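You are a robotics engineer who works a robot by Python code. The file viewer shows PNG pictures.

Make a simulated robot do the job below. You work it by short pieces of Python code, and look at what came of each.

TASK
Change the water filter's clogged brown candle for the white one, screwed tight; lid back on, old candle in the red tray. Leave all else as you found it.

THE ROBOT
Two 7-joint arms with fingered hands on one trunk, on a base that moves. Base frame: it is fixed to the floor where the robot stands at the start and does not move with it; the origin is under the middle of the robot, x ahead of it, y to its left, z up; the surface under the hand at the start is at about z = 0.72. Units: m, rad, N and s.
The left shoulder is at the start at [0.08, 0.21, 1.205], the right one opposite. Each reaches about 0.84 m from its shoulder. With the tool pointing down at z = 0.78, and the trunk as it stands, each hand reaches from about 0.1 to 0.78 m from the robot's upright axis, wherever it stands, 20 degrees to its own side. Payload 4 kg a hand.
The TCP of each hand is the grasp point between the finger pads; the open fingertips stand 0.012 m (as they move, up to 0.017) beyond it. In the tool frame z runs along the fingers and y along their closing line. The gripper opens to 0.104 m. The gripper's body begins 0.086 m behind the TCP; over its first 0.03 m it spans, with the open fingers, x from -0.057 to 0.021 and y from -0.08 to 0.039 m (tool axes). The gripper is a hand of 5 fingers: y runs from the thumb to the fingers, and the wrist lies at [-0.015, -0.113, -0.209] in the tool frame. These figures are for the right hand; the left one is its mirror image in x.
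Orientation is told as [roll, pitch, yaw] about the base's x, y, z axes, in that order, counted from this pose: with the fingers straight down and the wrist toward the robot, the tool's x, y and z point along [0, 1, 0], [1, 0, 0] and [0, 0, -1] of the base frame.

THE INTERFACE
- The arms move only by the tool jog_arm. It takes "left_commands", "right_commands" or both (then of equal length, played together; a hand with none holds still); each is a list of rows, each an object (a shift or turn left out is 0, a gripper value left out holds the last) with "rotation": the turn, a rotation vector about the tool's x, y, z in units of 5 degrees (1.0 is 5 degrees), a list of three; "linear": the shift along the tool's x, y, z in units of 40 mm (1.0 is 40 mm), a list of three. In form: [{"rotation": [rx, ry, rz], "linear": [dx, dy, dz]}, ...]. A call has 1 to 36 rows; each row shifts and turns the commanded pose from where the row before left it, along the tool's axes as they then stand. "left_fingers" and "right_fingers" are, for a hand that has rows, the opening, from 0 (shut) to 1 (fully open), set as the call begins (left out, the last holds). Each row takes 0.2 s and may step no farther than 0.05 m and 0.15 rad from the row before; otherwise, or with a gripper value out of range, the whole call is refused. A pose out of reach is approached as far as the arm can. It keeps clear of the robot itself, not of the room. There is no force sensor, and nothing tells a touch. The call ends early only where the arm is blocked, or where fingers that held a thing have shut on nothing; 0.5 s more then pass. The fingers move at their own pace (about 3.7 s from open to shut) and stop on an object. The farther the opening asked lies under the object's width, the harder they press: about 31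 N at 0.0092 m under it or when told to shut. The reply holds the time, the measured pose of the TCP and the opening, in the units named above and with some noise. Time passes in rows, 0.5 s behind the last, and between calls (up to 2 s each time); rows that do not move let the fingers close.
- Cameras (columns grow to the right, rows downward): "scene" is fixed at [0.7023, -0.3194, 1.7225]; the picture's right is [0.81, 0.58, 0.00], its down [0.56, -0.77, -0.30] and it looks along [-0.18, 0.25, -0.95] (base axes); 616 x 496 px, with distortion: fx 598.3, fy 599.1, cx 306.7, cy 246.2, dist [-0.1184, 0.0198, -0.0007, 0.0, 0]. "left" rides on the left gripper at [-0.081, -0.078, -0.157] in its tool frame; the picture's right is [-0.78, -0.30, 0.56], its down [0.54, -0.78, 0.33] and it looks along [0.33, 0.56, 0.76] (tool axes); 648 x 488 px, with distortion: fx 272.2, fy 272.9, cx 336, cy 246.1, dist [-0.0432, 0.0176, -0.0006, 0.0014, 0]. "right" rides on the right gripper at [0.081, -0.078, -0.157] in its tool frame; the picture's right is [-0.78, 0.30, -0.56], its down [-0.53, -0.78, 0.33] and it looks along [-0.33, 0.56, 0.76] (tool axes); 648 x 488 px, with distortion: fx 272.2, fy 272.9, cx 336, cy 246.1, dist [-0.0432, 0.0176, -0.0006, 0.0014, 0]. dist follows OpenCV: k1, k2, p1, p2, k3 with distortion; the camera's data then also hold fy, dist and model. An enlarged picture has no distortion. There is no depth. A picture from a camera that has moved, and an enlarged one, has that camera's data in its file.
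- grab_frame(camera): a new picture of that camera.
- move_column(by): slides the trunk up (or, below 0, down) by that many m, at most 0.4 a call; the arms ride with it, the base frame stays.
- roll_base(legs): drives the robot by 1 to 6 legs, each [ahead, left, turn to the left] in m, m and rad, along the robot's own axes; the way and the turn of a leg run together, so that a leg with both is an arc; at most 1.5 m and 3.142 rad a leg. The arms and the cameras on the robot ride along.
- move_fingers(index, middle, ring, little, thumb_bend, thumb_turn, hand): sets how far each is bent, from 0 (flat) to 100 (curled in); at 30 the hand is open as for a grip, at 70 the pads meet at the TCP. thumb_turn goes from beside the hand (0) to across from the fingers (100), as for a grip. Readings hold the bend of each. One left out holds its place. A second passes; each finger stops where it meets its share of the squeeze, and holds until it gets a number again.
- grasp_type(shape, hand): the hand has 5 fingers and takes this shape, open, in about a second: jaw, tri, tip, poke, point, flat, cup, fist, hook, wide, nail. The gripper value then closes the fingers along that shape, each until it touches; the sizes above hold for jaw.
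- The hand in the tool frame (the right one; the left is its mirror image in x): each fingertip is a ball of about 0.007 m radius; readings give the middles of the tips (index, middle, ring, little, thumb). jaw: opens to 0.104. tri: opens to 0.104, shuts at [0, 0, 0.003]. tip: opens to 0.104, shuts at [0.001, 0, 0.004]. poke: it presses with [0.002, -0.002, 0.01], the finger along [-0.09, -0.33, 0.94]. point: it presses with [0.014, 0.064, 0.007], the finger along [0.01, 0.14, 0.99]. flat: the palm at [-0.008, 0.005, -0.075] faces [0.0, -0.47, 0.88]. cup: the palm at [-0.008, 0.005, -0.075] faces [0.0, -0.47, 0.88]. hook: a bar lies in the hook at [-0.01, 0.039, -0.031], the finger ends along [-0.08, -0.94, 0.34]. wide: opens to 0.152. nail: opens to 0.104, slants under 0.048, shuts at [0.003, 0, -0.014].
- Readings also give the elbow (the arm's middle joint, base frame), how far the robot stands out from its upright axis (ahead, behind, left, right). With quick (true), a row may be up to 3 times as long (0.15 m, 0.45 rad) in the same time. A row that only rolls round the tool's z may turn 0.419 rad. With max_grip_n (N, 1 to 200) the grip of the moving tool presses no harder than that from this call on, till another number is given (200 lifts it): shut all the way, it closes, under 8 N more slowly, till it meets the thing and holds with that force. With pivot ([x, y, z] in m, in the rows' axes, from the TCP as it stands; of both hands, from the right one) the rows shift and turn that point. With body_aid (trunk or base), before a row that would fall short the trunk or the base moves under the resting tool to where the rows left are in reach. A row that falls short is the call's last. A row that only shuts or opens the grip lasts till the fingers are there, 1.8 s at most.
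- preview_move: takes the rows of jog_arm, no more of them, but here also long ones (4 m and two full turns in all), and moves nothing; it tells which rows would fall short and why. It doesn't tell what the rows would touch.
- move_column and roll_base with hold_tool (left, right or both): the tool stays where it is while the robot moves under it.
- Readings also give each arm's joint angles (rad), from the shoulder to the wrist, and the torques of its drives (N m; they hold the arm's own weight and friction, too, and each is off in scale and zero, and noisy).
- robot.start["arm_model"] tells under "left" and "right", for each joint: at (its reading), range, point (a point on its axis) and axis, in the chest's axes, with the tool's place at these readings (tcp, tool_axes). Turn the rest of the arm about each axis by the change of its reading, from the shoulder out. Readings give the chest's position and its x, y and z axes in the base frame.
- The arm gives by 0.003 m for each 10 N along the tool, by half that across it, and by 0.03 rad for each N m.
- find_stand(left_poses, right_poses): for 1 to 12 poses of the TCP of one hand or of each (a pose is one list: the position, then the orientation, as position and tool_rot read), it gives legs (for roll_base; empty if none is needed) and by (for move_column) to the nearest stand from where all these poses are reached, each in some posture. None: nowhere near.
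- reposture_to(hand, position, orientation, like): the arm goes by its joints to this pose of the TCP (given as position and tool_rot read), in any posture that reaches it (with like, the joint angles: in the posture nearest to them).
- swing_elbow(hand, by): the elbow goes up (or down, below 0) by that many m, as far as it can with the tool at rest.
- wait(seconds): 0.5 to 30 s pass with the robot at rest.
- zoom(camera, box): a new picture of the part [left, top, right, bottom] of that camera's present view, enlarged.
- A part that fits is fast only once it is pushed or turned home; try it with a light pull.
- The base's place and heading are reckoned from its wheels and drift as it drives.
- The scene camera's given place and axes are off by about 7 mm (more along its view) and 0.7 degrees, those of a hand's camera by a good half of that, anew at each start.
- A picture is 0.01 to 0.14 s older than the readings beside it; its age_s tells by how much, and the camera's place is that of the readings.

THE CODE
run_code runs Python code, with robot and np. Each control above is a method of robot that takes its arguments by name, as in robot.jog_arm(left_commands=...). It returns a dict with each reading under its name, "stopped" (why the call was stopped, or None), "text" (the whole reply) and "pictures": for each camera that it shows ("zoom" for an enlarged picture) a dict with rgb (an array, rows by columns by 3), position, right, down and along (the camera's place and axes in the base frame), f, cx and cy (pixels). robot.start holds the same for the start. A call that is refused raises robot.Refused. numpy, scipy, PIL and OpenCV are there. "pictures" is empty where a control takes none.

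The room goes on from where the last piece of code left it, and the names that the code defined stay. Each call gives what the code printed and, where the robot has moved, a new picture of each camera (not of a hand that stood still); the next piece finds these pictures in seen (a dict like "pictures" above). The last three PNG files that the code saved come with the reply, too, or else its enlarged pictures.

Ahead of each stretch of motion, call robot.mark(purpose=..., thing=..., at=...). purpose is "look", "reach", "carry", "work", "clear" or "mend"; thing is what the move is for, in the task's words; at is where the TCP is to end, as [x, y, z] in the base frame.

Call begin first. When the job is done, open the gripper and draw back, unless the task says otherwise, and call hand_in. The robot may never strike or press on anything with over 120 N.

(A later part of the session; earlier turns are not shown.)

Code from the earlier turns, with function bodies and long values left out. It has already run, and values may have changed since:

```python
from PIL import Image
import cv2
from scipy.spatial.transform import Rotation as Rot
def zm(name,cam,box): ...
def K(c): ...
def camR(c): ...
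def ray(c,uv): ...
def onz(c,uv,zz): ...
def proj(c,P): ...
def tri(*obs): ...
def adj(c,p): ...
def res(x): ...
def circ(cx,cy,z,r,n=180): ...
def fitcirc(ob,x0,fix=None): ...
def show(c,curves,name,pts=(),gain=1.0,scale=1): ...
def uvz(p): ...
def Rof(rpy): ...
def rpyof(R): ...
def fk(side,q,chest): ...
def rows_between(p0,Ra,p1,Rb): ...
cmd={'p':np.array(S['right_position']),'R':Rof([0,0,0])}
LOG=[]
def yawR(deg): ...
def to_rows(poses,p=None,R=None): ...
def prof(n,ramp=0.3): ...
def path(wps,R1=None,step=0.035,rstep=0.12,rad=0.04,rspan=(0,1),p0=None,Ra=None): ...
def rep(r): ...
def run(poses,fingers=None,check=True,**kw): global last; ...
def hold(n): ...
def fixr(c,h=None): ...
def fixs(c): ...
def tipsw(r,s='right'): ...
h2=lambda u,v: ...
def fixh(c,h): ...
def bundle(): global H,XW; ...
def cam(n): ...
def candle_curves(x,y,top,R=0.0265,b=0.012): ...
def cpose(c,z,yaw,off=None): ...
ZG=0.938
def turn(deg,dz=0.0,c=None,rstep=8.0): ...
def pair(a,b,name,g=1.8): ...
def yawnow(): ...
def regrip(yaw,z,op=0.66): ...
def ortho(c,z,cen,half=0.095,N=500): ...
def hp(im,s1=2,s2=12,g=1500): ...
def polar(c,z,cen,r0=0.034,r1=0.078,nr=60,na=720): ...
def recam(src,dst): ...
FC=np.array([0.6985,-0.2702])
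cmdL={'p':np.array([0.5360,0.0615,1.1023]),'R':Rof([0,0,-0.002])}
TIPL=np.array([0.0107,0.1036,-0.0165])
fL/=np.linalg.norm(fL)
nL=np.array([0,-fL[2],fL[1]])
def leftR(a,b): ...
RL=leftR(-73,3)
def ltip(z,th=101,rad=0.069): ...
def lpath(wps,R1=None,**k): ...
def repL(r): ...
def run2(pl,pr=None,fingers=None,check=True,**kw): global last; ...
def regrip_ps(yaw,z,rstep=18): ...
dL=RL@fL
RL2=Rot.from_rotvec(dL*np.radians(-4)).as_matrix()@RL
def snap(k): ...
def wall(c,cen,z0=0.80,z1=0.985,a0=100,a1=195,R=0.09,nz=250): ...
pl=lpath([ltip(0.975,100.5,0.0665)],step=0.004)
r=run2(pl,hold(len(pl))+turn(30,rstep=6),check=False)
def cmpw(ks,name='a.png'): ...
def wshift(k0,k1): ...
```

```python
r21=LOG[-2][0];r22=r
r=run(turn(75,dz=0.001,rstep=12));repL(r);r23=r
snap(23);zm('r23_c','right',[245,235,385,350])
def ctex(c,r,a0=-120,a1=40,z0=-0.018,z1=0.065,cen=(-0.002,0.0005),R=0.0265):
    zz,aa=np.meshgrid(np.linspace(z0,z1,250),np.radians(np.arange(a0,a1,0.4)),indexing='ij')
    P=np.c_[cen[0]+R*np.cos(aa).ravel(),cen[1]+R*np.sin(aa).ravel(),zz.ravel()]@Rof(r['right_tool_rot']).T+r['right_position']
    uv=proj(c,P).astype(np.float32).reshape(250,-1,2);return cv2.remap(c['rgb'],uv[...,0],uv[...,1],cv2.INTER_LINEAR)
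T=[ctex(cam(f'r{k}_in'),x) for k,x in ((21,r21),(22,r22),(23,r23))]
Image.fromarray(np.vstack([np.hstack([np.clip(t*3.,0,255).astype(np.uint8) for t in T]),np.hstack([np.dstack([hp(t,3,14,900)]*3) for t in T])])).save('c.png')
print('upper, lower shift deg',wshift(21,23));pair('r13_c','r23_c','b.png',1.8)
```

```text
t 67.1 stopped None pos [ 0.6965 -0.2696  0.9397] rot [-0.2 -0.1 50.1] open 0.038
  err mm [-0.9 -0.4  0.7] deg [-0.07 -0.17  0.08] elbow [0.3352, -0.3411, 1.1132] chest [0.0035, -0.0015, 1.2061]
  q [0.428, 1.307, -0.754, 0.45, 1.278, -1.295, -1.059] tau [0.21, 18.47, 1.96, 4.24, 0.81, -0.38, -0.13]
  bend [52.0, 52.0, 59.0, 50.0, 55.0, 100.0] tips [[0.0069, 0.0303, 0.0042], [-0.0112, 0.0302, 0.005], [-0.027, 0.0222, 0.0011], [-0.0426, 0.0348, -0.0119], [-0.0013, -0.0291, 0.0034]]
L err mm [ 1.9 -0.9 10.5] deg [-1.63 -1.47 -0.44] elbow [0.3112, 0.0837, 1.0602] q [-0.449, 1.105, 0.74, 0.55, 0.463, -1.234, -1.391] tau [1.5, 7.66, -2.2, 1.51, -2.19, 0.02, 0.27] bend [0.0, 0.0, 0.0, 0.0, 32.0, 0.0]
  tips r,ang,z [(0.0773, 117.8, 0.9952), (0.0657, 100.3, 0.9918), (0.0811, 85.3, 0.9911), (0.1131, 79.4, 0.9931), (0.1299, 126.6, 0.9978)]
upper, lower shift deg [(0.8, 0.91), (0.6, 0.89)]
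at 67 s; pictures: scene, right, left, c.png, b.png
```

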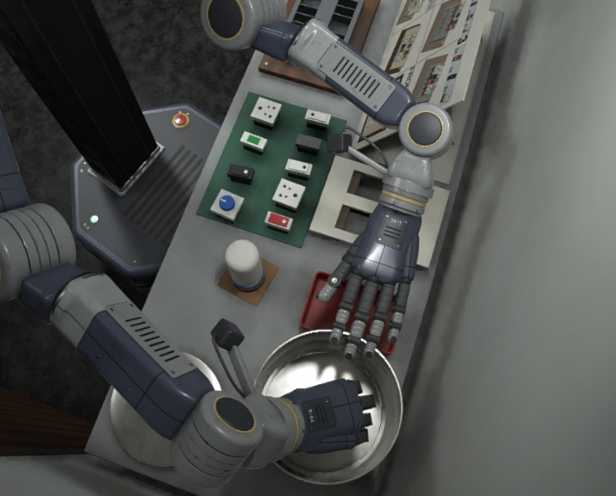

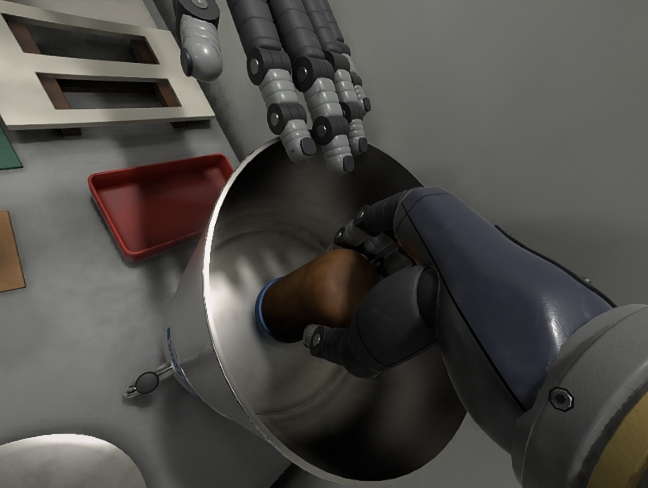

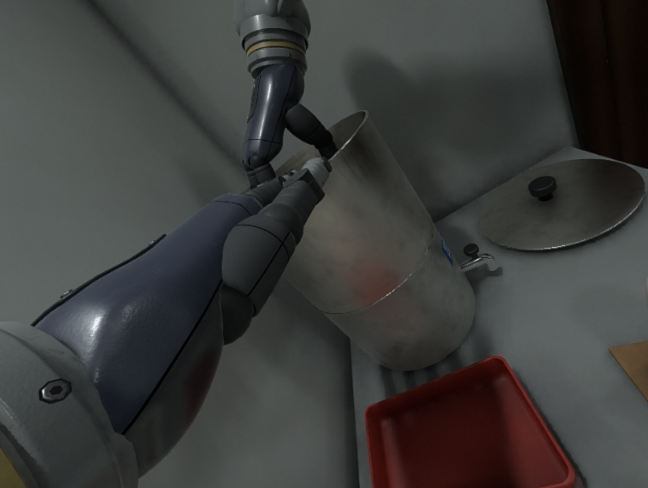

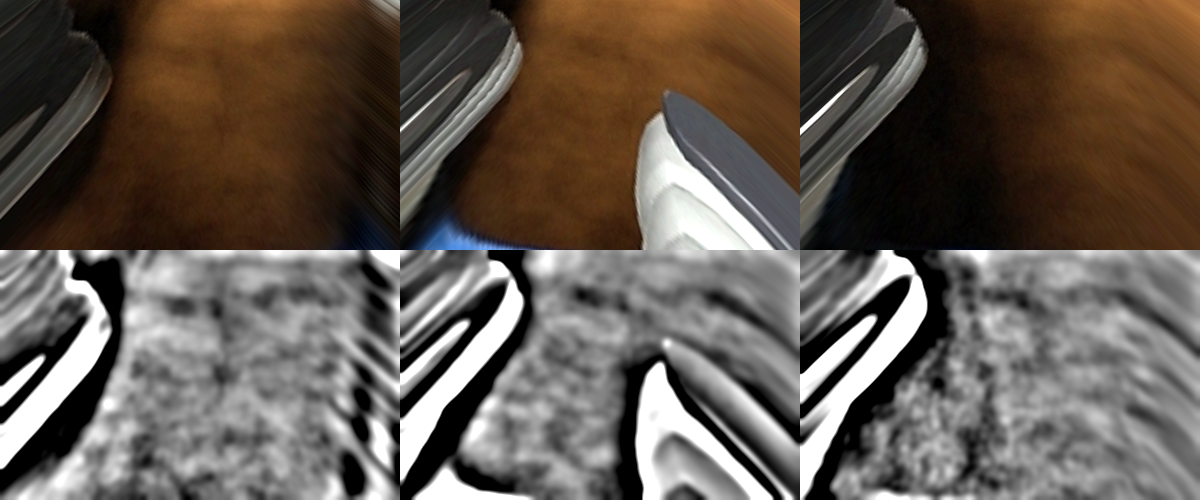

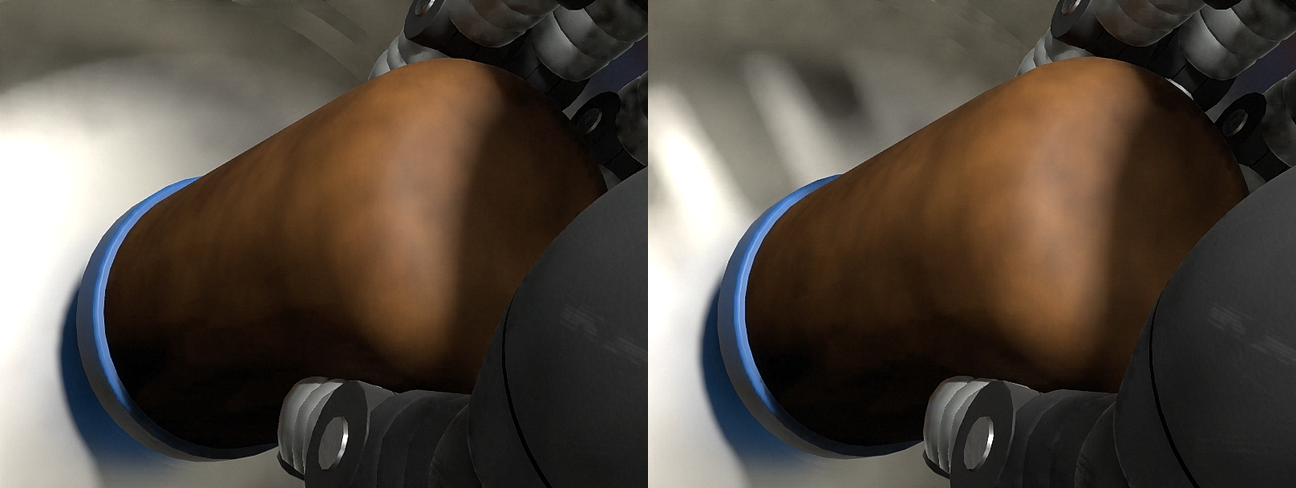

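```python
r=run2(lpath([ltip(0.979,100.5,0.0665)],step=0.004),regrip_ps(-55,ZG+0.001),fingers=0.64)
r=run(hold(1),fingers=0.0,max_grip_n=25,check=False)
r=run(turn(108,dz=0.003,rstep=14));repL(r);r24=r
snap(24);zm('r24_c','right',[245,235,385,350])
print('upper, lower shift deg',wshift(21,24));pair('r23_c','r24_c','b.png',1.8)
```

```text
t 69.4 stopped None pos [ 0.6975 -0.2707  0.9394] rot [ -0.1   0.  -55.2] open 0.0676
  err mm [-2.2 -1.4  0.4] deg [-0.07  0.09 -0.18] elbow [0.3456, -0.2988, 1.0992] chest [0.0039, -0.0017, 1.2043]
  q [0.271, 1.248, -0.99, 0.763, 0.302, -1.524, 1.288] tau [0.31, 16.84, 2.55, 3.78, -0.76, 0.38, -0.08]
  bend [44.0, 44.0, 44.0, 44.0, 44.0, 99.0] tips [[0.0054, 0.0405, 0.0039], [-0.0108, 0.0397, 0.0037], [-0.0269, 0.0417, 0.0004], [-0.043, 0.0432, -0.0136], [0.0004, -0.0423, 0.0032]]
L err mm [1.5 0.3 8.5] deg [-1.28 -1.25 -0.21] elbow [0.3112, 0.0837, 1.0602] q [-0.452, 1.108, 0.733, 0.557, 0.452, -1.237, -1.372] tau [0.88, 10.26, -1.64, 2.16, -1.07, -0.1, 0.24] bend [0.0, 0.0, 0.0, 0.0, 32.0, 0.0]
  tips r,ang,z [(0.0793, 117.6, 0.9957), (0.0666, 100.0, 0.9932), (0.0814, 85.6, 0.9932), (0.1141, 79.5, 0.9947), (0.1304, 126.4, 0.9997)]
t 71.5 stopped None pos [ 0.6973 -0.2698  0.9386] rot [ -0.1   0.2 -54.9] open 0.0406
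  err mm [-2.4 -0.5 -0.4] deg [0.15 0.18 0.05] elbow [0.3456, -0.2988, 1.0992] chest [0.0038, -0.0016, 1.2043]
  q [0.271, 1.246, -0.988, 0.764, 0.304, -1.52, 1.286] tau [0.54, 19.1, 2.69, 2.99, -1.28, 0.59, -0.08]
  bend [52.0, 53.0, 58.0, 58.0, 55.0, 100.0] tips [[0.0063, 0.03, 0.0038], [-0.0113, 0.0285, 0.005], [-0.0271, 0.0236, -0.0007], [-0.0428, 0.0262, -0.0121], [-0.0007, -0.0299, 0.003]]
t 74.1 stopped None pos [ 0.697  -0.2697  0.9407] rot [ 0.1  0.2 52.8] open 0.0394
  err mm [-0.3 -0.4 -1.3] deg [-0.07  0.2  -0.17] elbow [0.3415, -0.3362, 1.122] chest [0.0036, -0.0001, 1.204]
  q [0.405, 1.34, -0.754, 0.377, 1.306, -1.319, -1.131] tau [0.08, 20.8, 2.73, 5.86, 1.34, 0.31, -0.05]
  bend [51.0, 53.0, 58.0, 58.0, 55.0, 100.0] tips [[0.0064, 0.0312, 0.004], [-0.0113, 0.0285, 0.005], [-0.0271, 0.0236, -0.0007], [-0.0428, 0.0262, -0.0121], [-0.0001, -0.0299, 0.0032]]
L err mm [2.4 0.6 6.9] deg [-1.11 -1.2  -0.1 ] elbow [0.308, 0.0819, 1.0575] q [-0.454, 1.105, 0.733, 0.565, 0.452, -1.241, -1.37] tau [1.01, 11.0, -1.77, 1.7, -1.11, -0.01, 0.22] bend [0.0, 0.0, 0.0, 0.0, 32.0, 0.0]
  tips r,ang,z [(0.0789, 116.9, 0.9939), (0.0666, 99.1, 0.9914), (0.0818, 84.9, 0.9913), (0.1146, 79.0, 0.9929), (0.1298, 126.0, 0.998)]
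upper, lower shift deg [(0.4, 0.86), (0.4, 0.74)]
at 74 s; pictures: scene, left, b.png
```

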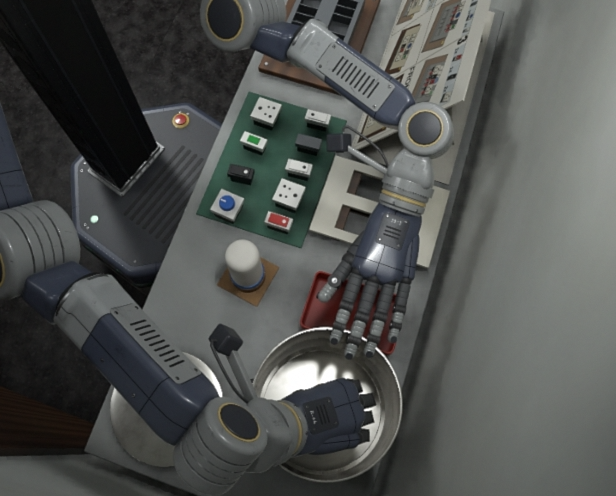

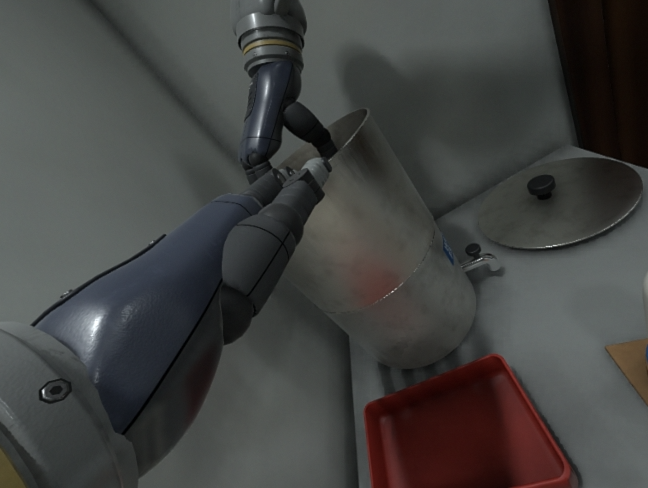

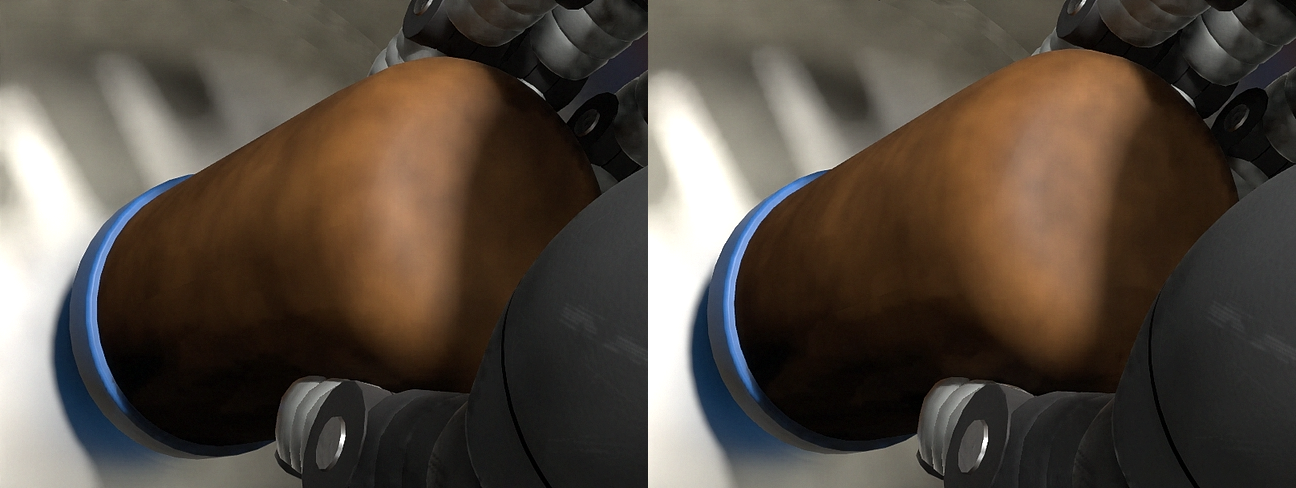

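```python
r=run([(cmd['p']+[0,0,-0.002],cmd['R'])]+regrip_ps(-55,ZG+0.002)[1:],fingers=0.64)
r=run(hold(1),fingers=0.0,check=False)
r=run(turn(108,dz=0.003,rstep=14));repL(r);r25=r
snap(25);zm('r25_c','right',[245,235,385,350])
print('upper, lower shift deg',wshift(21,25));pair('r23_c','r25_c','b.png',1.8)
Image.fromarray(np.hstack([show(cam(f's{k}_in'),[circ(*FC,0.989,0.091,600)],'a.png') for k in (23,25)])).save('a.png')
pair('l23_w','l25_w','c.png',1.8)
```

```text
t 77.2 stopped None pos [ 0.6991 -0.2704  0.9398] rot [  0.    0.1 -55.3] open 0.0655
  err mm [-0.6 -1.1 -0.2] deg [ 0.05  0.03 -0.29] elbow [0.3457, -0.3014, 1.104] chest [0.0032, -0.0006, 1.206]
  q [0.269, 1.257, -1.005, 0.749, 0.319, -1.515, 1.295] tau [0.16, 17.34, 2.23, 3.21, -0.75, 0.32, -0.17]
  bend [44.0, 45.0, 44.0, 44.0, 46.0, 99.0] tips [[0.0064, 0.0401, 0.0037], [-0.0109, 0.0405, 0.0042], [-0.0271, 0.0406, 0.0014], [-0.0418, 0.0428, -0.0123], [-0.0002, -0.0402, 0.0024]]
t 79.1 stopped None pos [ 0.7007 -0.2692  0.9407] rot [  0.    0.1 -55.3] open 0.038
  err mm [1.  0.1 0.7] deg [ 0.05  0.03 -0.29] elbow [0.3457, -0.3014, 1.104] chest [0.003, -0.0004, 1.206]
  q [0.267, 1.257, -1.005, 0.752, 0.319, -1.517, 1.295] tau [0.72, 18.37, 2.2, 3.16, -1.03, 0.3, -0.11]
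  bend [56.0, 56.0, 61.0, 61.0, 55.0, 100.0] tips [[0.0064, 0.0258, 0.0042], [-0.0121, 0.0254, 0.0036], [-0.0267, 0.0196, 0.0013], [-0.042, 0.0211, -0.0118], [0.0004, -0.0341, 0.0034]]
t 81.6 stopped None pos [ 0.6975 -0.2656  0.9422] rot [ 0.3 -0.2 52.8] open 0.0359
  err mm [ 0.2  3.7 -0.8] deg [ 0.34  0.17 -0.17] elbow [0.3396, -0.3383, 1.1259] chest [0.0024, -0.0017, 1.2063]
  q [0.405, 1.344, -0.784, 0.375, 1.342, -1.312, -1.129] tau [3.93, 21.37, 1.83, 3.5, -0.31, 0.91, -0.31]
  bend [54.0, 55.0, 61.0, 61.0, 55.0, 99.0] tips [[0.0063, 0.0279, 0.004], [-0.0109, 0.0261, 0.0052], [-0.0267, 0.0196, 0.0013], [-0.042, 0.0211, -0.0118], [0.0021, -0.0333, 0.0023]]
L err mm [-0.4  0.6  6.7] deg [-0.91 -1.07 -0.29] elbow [0.3091, 0.0819, 1.0598] q [-0.452, 1.108, 0.73, 0.557, 0.447, -1.239, -1.368] tau [2.18, 11.22, -1.82, 2.39, -1.2, -0.05, 0.26] bend [0.0, 0.0, 0.0, 0.0, 32.0, 0.0]
  tips r,ang,z [(0.0801, 118.8, 0.9934), (0.0668, 101.6, 0.9908), (0.0819, 86.5, 0.9905), (0.1136, 80.4, 0.9924), (0.1313, 127.1, 0.9977)]
upper, lower shift deg [(0.0, 0.88), (0.2, 0.74)]
at 82 s; pictures: scene, right, b.png, a.png, c.png
```

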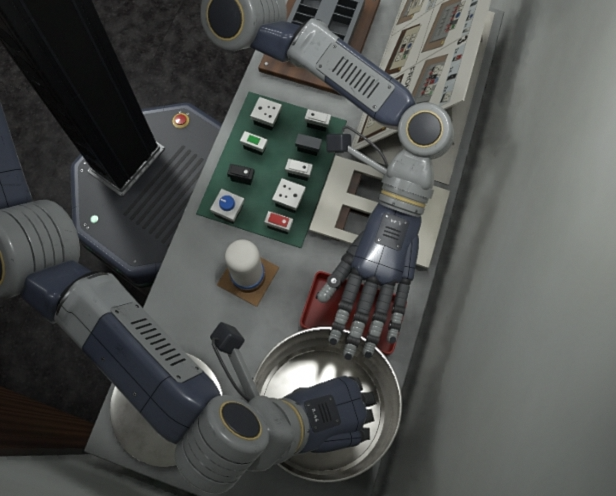

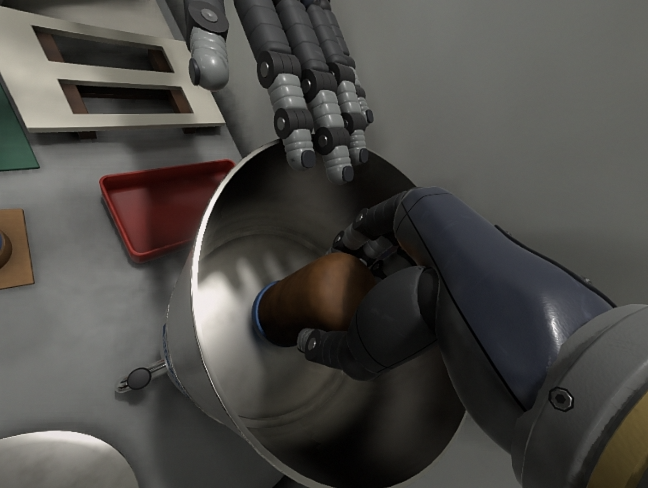

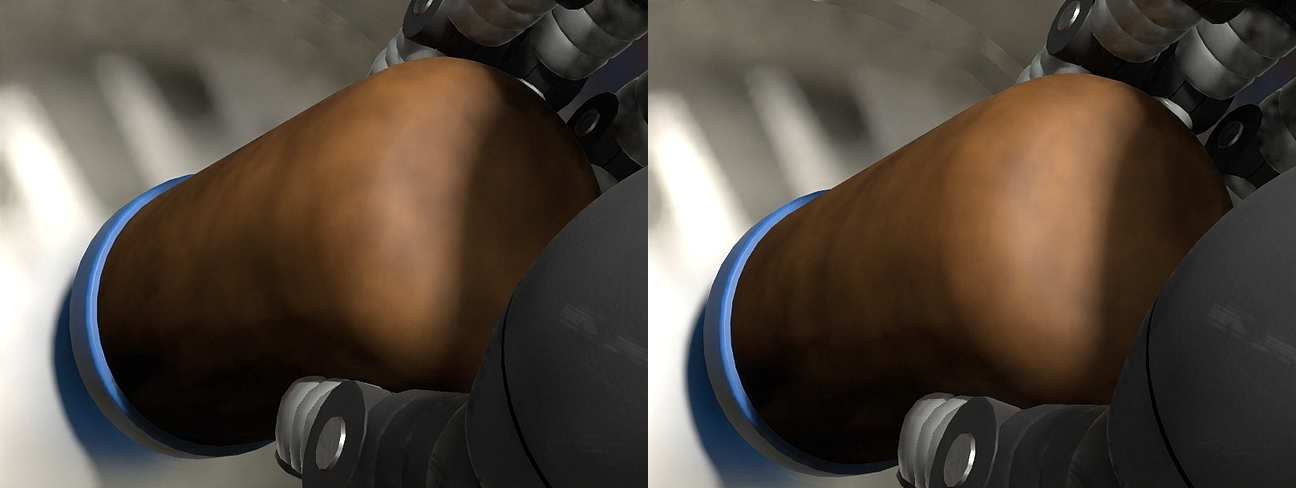

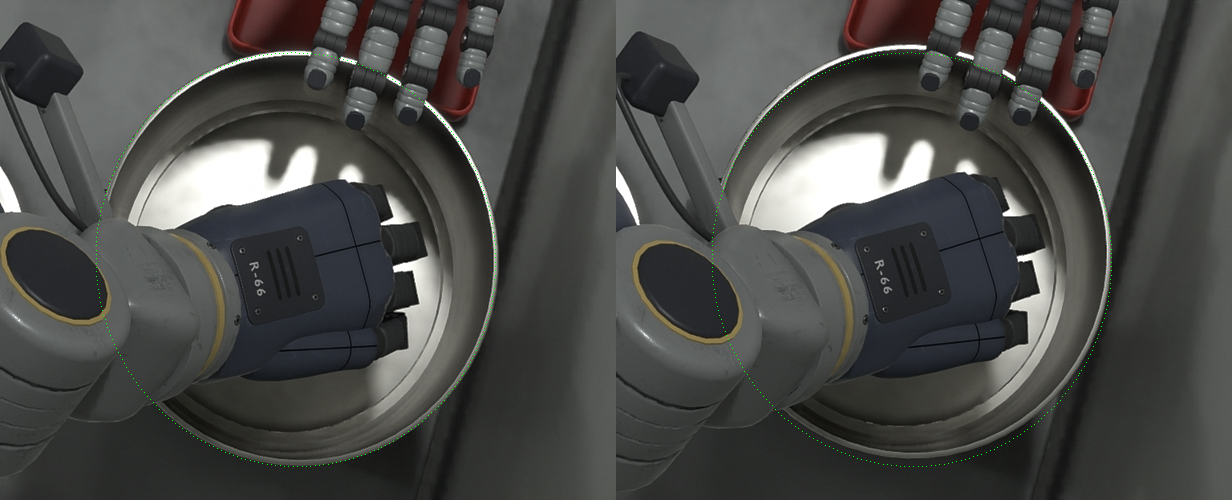

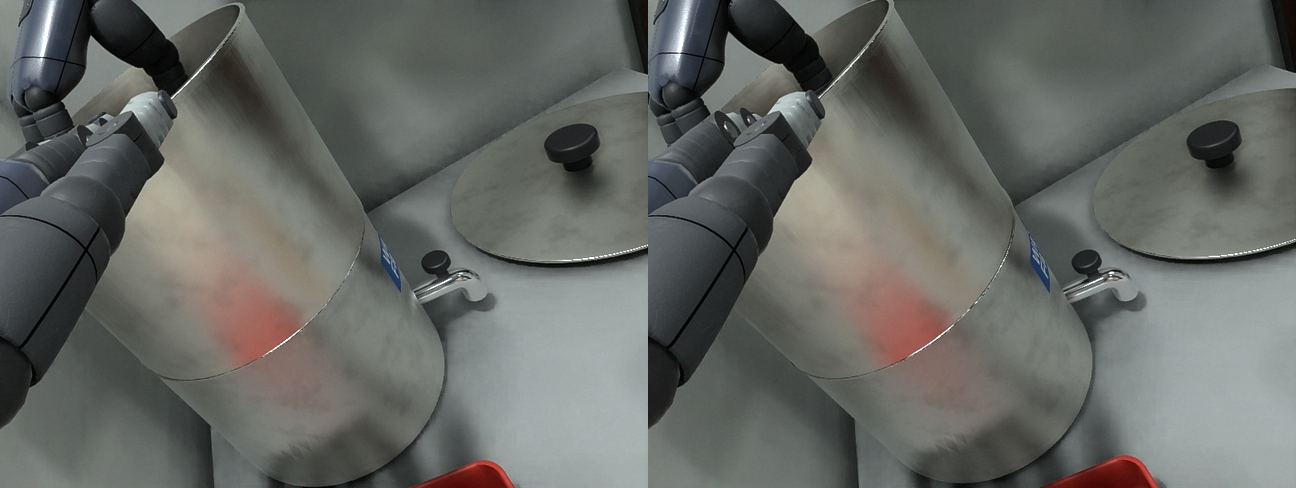

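```python
FC=np.array([0.6958,-0.2682])
r=run(path([cmd['p']+[0,0.003,0.005]],step=0.004),check=False);repL(r);r26=r
snap(26);zm('r26_c','right',[245,235,385,350])
pair('r25_c','r26_c','b.png',1.8)
Image.fromarray(np.hstack([show(cam(f's{k}_in'),[circ(*FC,0.989,0.091,600)],'a.png') for k in (25,26)])).save('a.png')
pair('l25_w','l26_w','c.png',1.8)
```

```text
t 82.4 stopped None pos [ 0.6973 -0.2651  0.943 ] rot [ 0.4  0.  52.8] open 0.036
  err mm [-0.   1.2 -5. ] deg [ 0.24  0.32 -0.17] elbow [0.3396, -0.3383, 1.1259] chest [0.0044, -0.0003, 1.2047]
  q [0.407, 1.346, -0.784, 0.384, 1.337, -1.316, -1.119] tau [3.02, 24.37, 3.14, 4.97, 0.54, 0.6, -0.16]
  bend [54.0, 55.0, 61.0, 61.0, 55.0, 100.0] tips [[0.0063, 0.0279, 0.004], [-0.0114, 0.0268, 0.0042], [-0.0267, 0.0196, 0.0013], [-0.042, 0.0211, -0.0118], [-0.001, -0.0325, 0.0028]]
L err mm [0.7 1.5 8.3] deg [-1.03 -1.27 -0.28] elbow [0.3105, 0.0824, 1.0541] q [-0.454, 1.107, 0.731, 0.562, 0.45, -1.243, -1.37] tau [1.16, 10.25, -1.37, 2.8, -1.05, 0.05, 0.24] bend [0.0, 0.0, 0.0, 0.0, 32.0, 0.0]
  tips r,ang,z [(0.0775, 116.8, 0.9952), (0.0652, 98.7, 0.9927), (0.0813, 83.9, 0.9924), (0.1133, 78.5, 0.9943), (0.1284, 126.1, 0.9993)]
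at 82 s; pictures: scene, b.png, a.png, c.png
```

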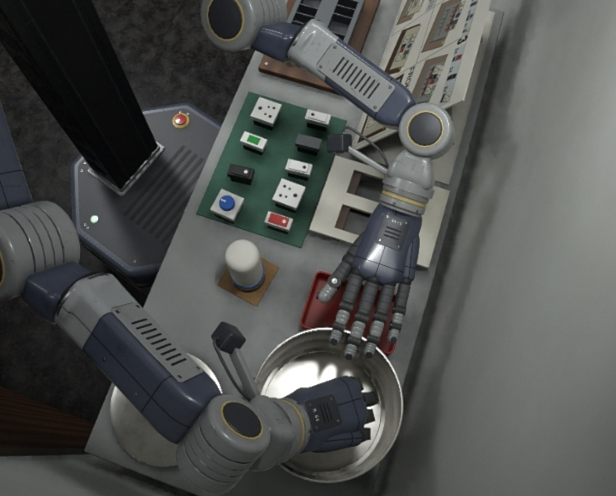

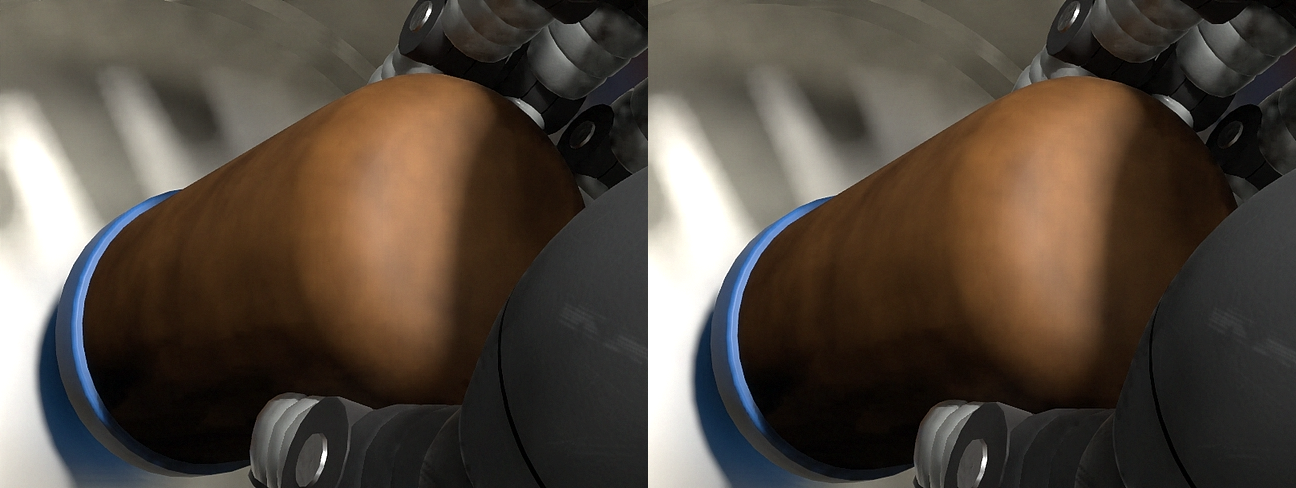

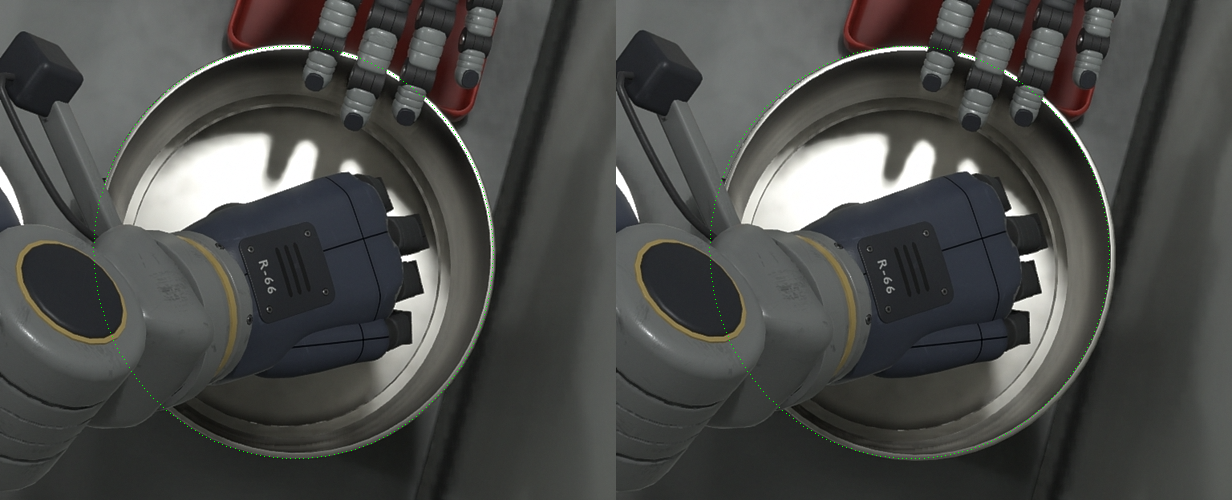

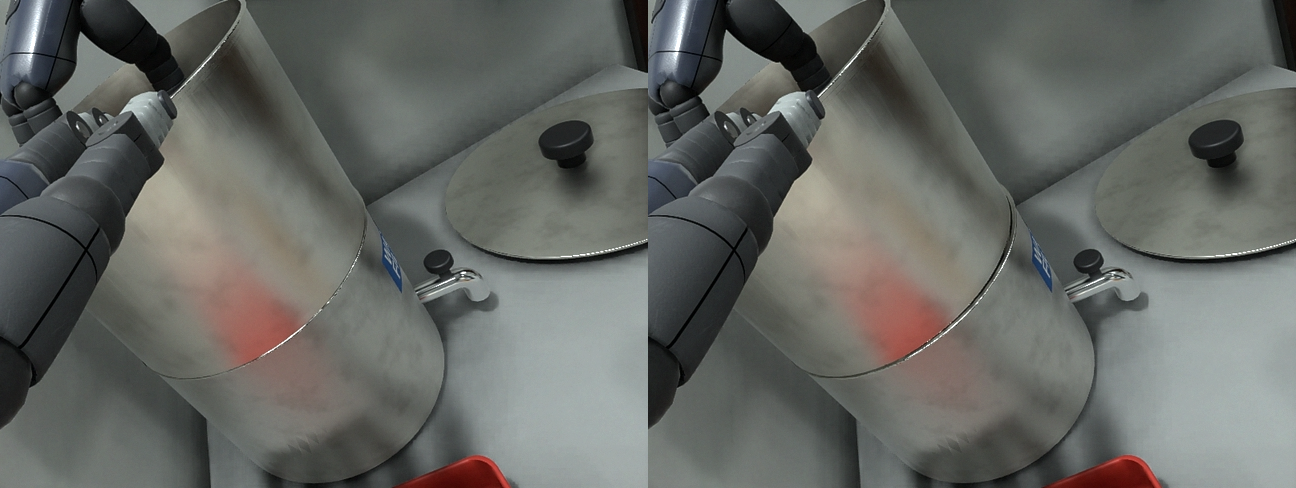

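```python
FC=np.array([0.6968,-0.2682])
r=run([(cmd['p']+[0,0,-0.006],cmd['R'])],check=False)
r=run(regrip_ps(-55,ZG+0.002),fingers=0.66)
r=run(hold(1),fingers=0.0,check=False)
def gcen(r):
    t=np.array(r['right_fingertips']);y=((t[0,1]+t[1,1])/2+t[4,1])/2+0.0005
    return (cmd['p']+cmd['R']@np.array([-0.002,y,0]))[:2]
c4=gcen(r);print('axis',c4)
r=run(turn(108,dz=0.003,c=c4,rstep=14));repL(r);r27=r
snap(27);zm('r27_c','right',[245,235,385,350])
print('upper, lower shift deg',wshift(21,27));pair('r23_c','r27_c','b.png',1.8)
show(cam('s27_in'),[circ(*FC,0.989,0.091,600)],'a.png')
pair('l23_w','l27_w','c.png',1.8)
```

```text
t 83.0 stopped None pos [ 0.699  -0.2659  0.9407] rot [ 0.2 -0.1 52.7] open 0.036
  err mm [ 1.7  0.4 -1.3] deg [ 0.2   0.07 -0.35] elbow [0.3396, -0.3383, 1.1259] chest [0.0034, -0.0007, 1.2057]
  q [0.403, 1.344, -0.78, 0.377, 1.337, -1.309, -1.126] tau [1.62, 21.02, 2.42, 3.93, 0.39, 0.6, -0.24]
  bend [55.0, 55.0, 61.0, 61.0, 55.0, 100.0] tips [[0.0063, 0.0279, 0.004], [-0.0114, 0.0268, 0.0042], [-0.0267, 0.0196, 0.0013], [-0.042, 0.0211, -0.0118], [-0.001, -0.0325, 0.0028]]
t 86.0 stopped None pos [ 0.6977 -0.2677  0.9394] rot [ -0.1   0.1 -55.2] open 0.0668
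  err mm [-0.3 -0.4 -0.6] deg [ 0.06  0.11 -0.18] elbow [0.3477, -0.3034, 1.1024] chest [0.003, -0.001, 1.2051]
  q [0.274, 1.265, -1.031, 0.763, 0.346, -1.524, 1.304] tau [-0.01, 18.05, 2.13, 2.78, -0.69, 0.27, -0.14]
  bend [44.0, 44.0, 44.0, 45.0, 45.0, 99.0] tips [[0.0061, 0.0407, 0.0043], [-0.0116, 0.0414, 0.0041], [-0.0263, 0.0417, 0.0016], [-0.0417, 0.0401, -0.0115], [0.0004, -0.0435, 0.0023]]
t 87.8 stopped None pos [ 0.699  -0.2659  0.9403] rot [ -0.1   0.3 -54.9] open 0.0425
  err mm [1.  1.4 0.3] deg [0.2  0.21 0.05] elbow [0.3477, -0.3034, 1.1024] chest [0.0028, -0.0009, 1.2051]
  q [0.274, 1.264, -1.031, 0.764, 0.347, -1.524, 1.302] tau [1.26, 18.49, 2.53, 2.15, -1.25, 0.29, -0.11]
  bend [53.0, 53.0, 58.0, 46.0, 55.0, 100.0] tips [[0.0059, 0.0292, 0.0034], [-0.0117, 0.0293, 0.0041], [-0.0264, 0.0233, 0.0018], [-0.0422, 0.0377, -0.0116], [-0.0002, -0.0313, 0.0024]]
axis [ 0.6960893  -0.26805673]
t 90.2 stopped None pos [ 0.6939 -0.2654  0.9418] rot [ 0.1 -0.1 53.1] open 0.0411
  err mm [-0.9  1.  -1.2] deg [ 0.13 -0.02  0.06] elbow [0.3354, -0.3429, 1.1191] chest [0.003, -0.001, 1.2052]
  q [0.424, 1.328, -0.806, 0.426, 1.349, -1.311, -1.108] tau [0.24, 21.61, 3.28, 4.74, 1.14, 0.75, -0.21]
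  bend [53.0, 53.0, 58.0, 46.0, 55.0, 100.0] tips [[0.0059, 0.0292, 0.0034], [-0.0107, 0.0287, 0.0037], [-0.0264, 0.0233, 0.0018], [-0.0425, 0.0395, -0.011], [0.0003, -0.0295, 0.0029]]
L err mm [2.3 1.2 6.4] deg [-1.17 -1.21 -0.27] elbow [0.3106, 0.0834, 1.0589] q [-0.452, 1.105, 0.733, 0.56, 0.452, -1.239, -1.374] tau [0.8, 10.28, -1.44, 2.24, -1.05, 0.04, 0.2] bend [0.0, 0.0, 0.0, 0.0, 32.0, 0.0]
  tips r,ang,z [(0.0771, 116.4, 0.9935), (0.065, 98.1, 0.9909), (0.0798, 83.3, 0.9895), (0.1133, 78.1, 0.9924), (0.1279, 125.8, 0.9975)]
upper, lower shift deg [(0.2, 0.83), (0.6, 0.51)]
at 90 s; pictures: scene, right, b.png, a.png, c.png
```

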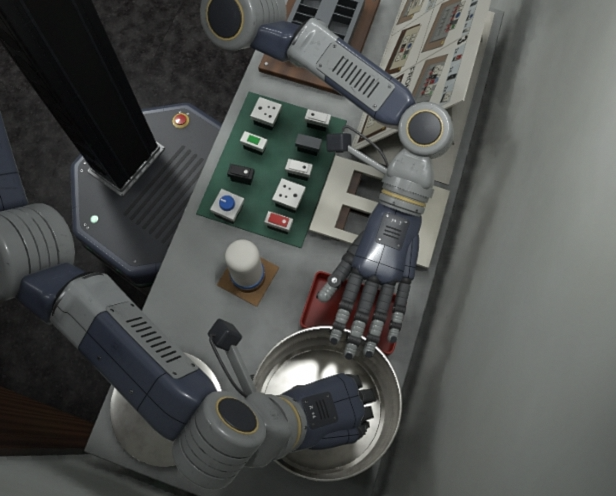

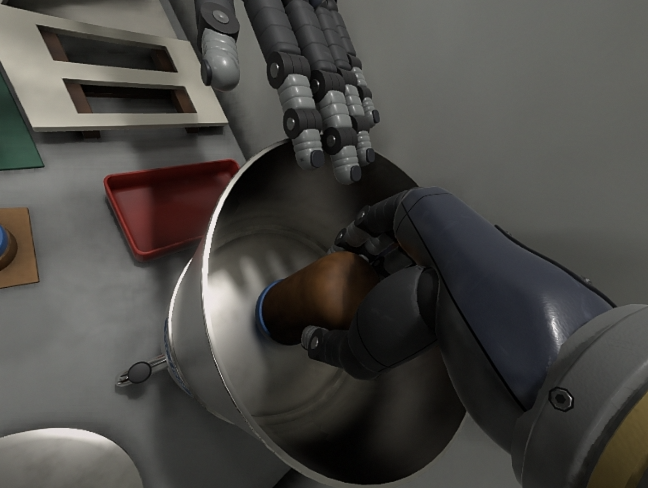

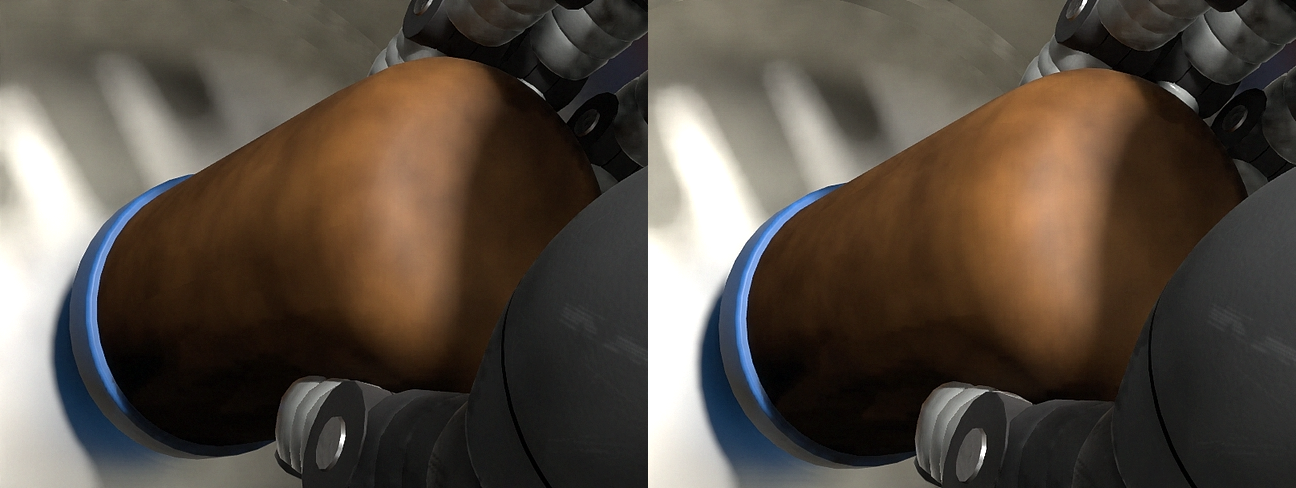

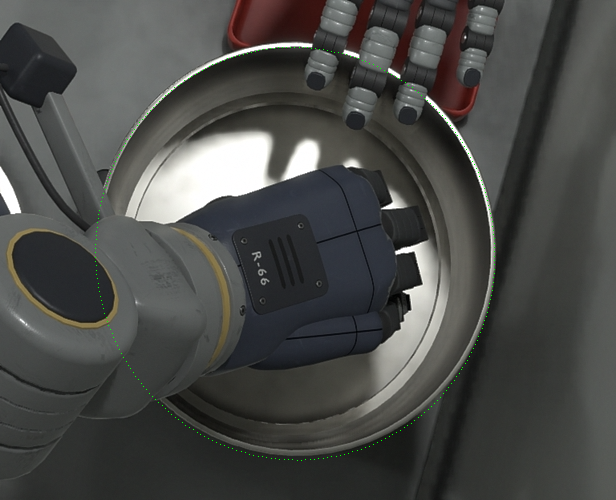

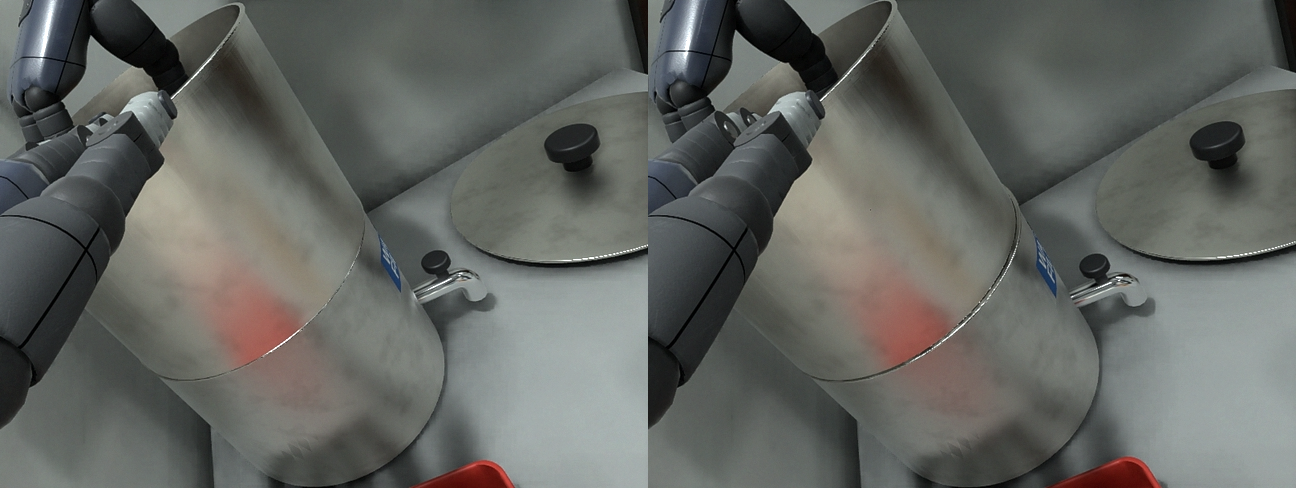

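```python
def shadow_gap(n):
    c=cam(n);g=c['rgb'].astype(np.float32);L=cv2.GaussianBlur(g.mean(2),(0,0),1.0)
    xs=[];xc=[]
    for y in range(270,400):
        row=L[y,5:130];d=-np.gradient(np.log(row+10));i=int(np.argmax(-np.gradient(row)));xs.append(i+5)
        rr=cv2.GaussianBlur(g[...,0],(0,0),1.0)[y,i+9:i+35];xc.append(i+9+int(np.argmax(np.gradient(np.log(rr+5)))))
    return min(xs[40:]),np.round(np.percentile(xc[30:70],30),1)
for n in ('r13_c','r16_c','r17_c','r18_c','r23_c','r24_c','r25_c','r26_c','r27_c'): print(n,shadow_gap(n))
FC=np.array([0.6958,-0.2675])
def stroke(k,z,dz=0.004):
    r=run([(np.r_[cmd['p'][:2],z],cmd['R'])]+[(np.r_[p[:2],z],R) for p,R in regrip_ps(-55,z)[1:]],fingers=0.66)
    r=run(hold(1),fingers=0.0,check=False)
    c=gcen(r);print('axis',c)
    r=run(turn(108,dz=dz,c=c,rstep=14));repL(r)
    snap(k);zm(f'r{k}_c','right',[245,235,385,350]);print(shadow_gap(f'r{k}_c'))
    print('upper, lower shift deg',wshift(21,k));pair('r23_c',f'r{k}_c','b.png',1.8)
    show(cam(f's{k}_in'),[circ(*FC,0.989,0.091,600)],'a.png')
    pair('l23_w',f'l{k}_w','c.png',1.8);return r
r=stroke(28,ZG+0.002)
```

```text
r13_c (62, np.float64(112.0))
r16_c (61, np.float64(118.5))
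r17_c (53, np.float64(96.7))
r18_c (52, np.float64(103.0))
r23_c (57, np.float64(101.0))
r24_c (44, np.float64(103.0))
r25_c (39, np.float64(86.0))
r26_c (89, np.float64(93.7))
r27_c (53, np.float64(109.7))
t 92.5 stopped None pos [ 0.6965 -0.267   0.9408] rot [  0.1   0.1 -55.2] open 0.0686
  err mm [-0.5 -0.4  0.8] deg [ 0.08 -0.01 -0.23] elbow [0.3466, -0.306, 1.1059] chest [0.0023, 0.0006, 1.205]
  q [0.283, 1.265, -1.051, 0.775, 0.36, -1.525, 1.319] tau [0.56, 16.74, 2.21, 3.08, -0.81, 0.11, -0.15]
  bend [43.0, 44.0, 44.0, 44.0, 44.0, 99.0] tips [[0.0065, 0.0406, 0.0037], [-0.0107, 0.0417, 0.0045], [-0.0268, 0.0406, 0.0012], [-0.0427, 0.0431, -0.012], [-0.0001, -0.0421, 0.0039]]
t 94.9 stopped None pos [ 0.6955 -0.2664  0.9401] rot [  0.    0.2 -55.1] open 0.0404
  err mm [-1.5  0.2  0.1] deg [ 0.14  0.1  -0.12] elbow [0.3463, -0.3088, 1.1067] chest [0.0021, 0.001, 1.205]
  q [0.284, 1.264, -1.052, 0.777, 0.36, -1.525, 1.316] tau [0.82, 18.94, 2.62, 2.87, -1.39, 0.68, -0.04]
  bend [53.0, 54.0, 58.0, 59.0, 55.0, 100.0] tips [[0.0063, 0.0298, 0.0035], [-0.0119, 0.0292, 0.0039], [-0.0269, 0.0234, -0.0003], [-0.043, 0.0239, -0.0119], [0.0006, -0.0318, 0.0032]]
axis [ 0.6950176  -0.26725434]
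t 97.3 stopped None pos [ 0.6933 -0.2644  0.9426] rot [ 0.1  0.  52.9] open 0.0402
  err mm [-0.5  1.1 -1.4] deg [ 0.03  0.05 -0.06] elbow [0.3364, -0.3441, 1.1234] chest [0.0044, -0.0013, 1.2047]
  q [0.431, 1.332, -0.827, 0.44, 1.363, -1.312, -1.094] tau [0.74, 23.52, 3.66, 5.48, 1.4, 0.49, -0.12]
  bend [52.0, 53.0, 58.0, 59.0, 55.0, 100.0] tips [[0.0063, 0.0298, 0.0035], [-0.0119, 0.0292, 0.0039], [-0.0269, 0.0234, -0.0003], [-0.043, 0.0239, -0.0119], [0.0008, -0.0289, 0.0034]]
L err mm [2.5 1.4 7.5] deg [-0.99 -1.04 -0.32] elbow [0.31, 0.0807, 1.057] q [-0.454, 1.105, 0.731, 0.567, 0.449, -1.243, -1.367] tau [0.31, 11.1, -1.38, 2.54, -0.81, 0.03, 0.19] bend [0.0, 0.0, 0.0, 0.0, 32.0, 0.0]
  tips r,ang,z [(0.0759, 115.8, 0.9943), (0.0641, 97.0, 0.9917), (0.0794, 83.7, 0.9917), (0.1129, 77.4, 0.9932), (0.1266, 125.5, 0.9986)]
(40, np.float64(89.7))
upper, lower shift deg [(-0.8, 0.56), (-1.6, 0.33)]
at 97 s; pictures: scene, b.png, a.png, c.png
```

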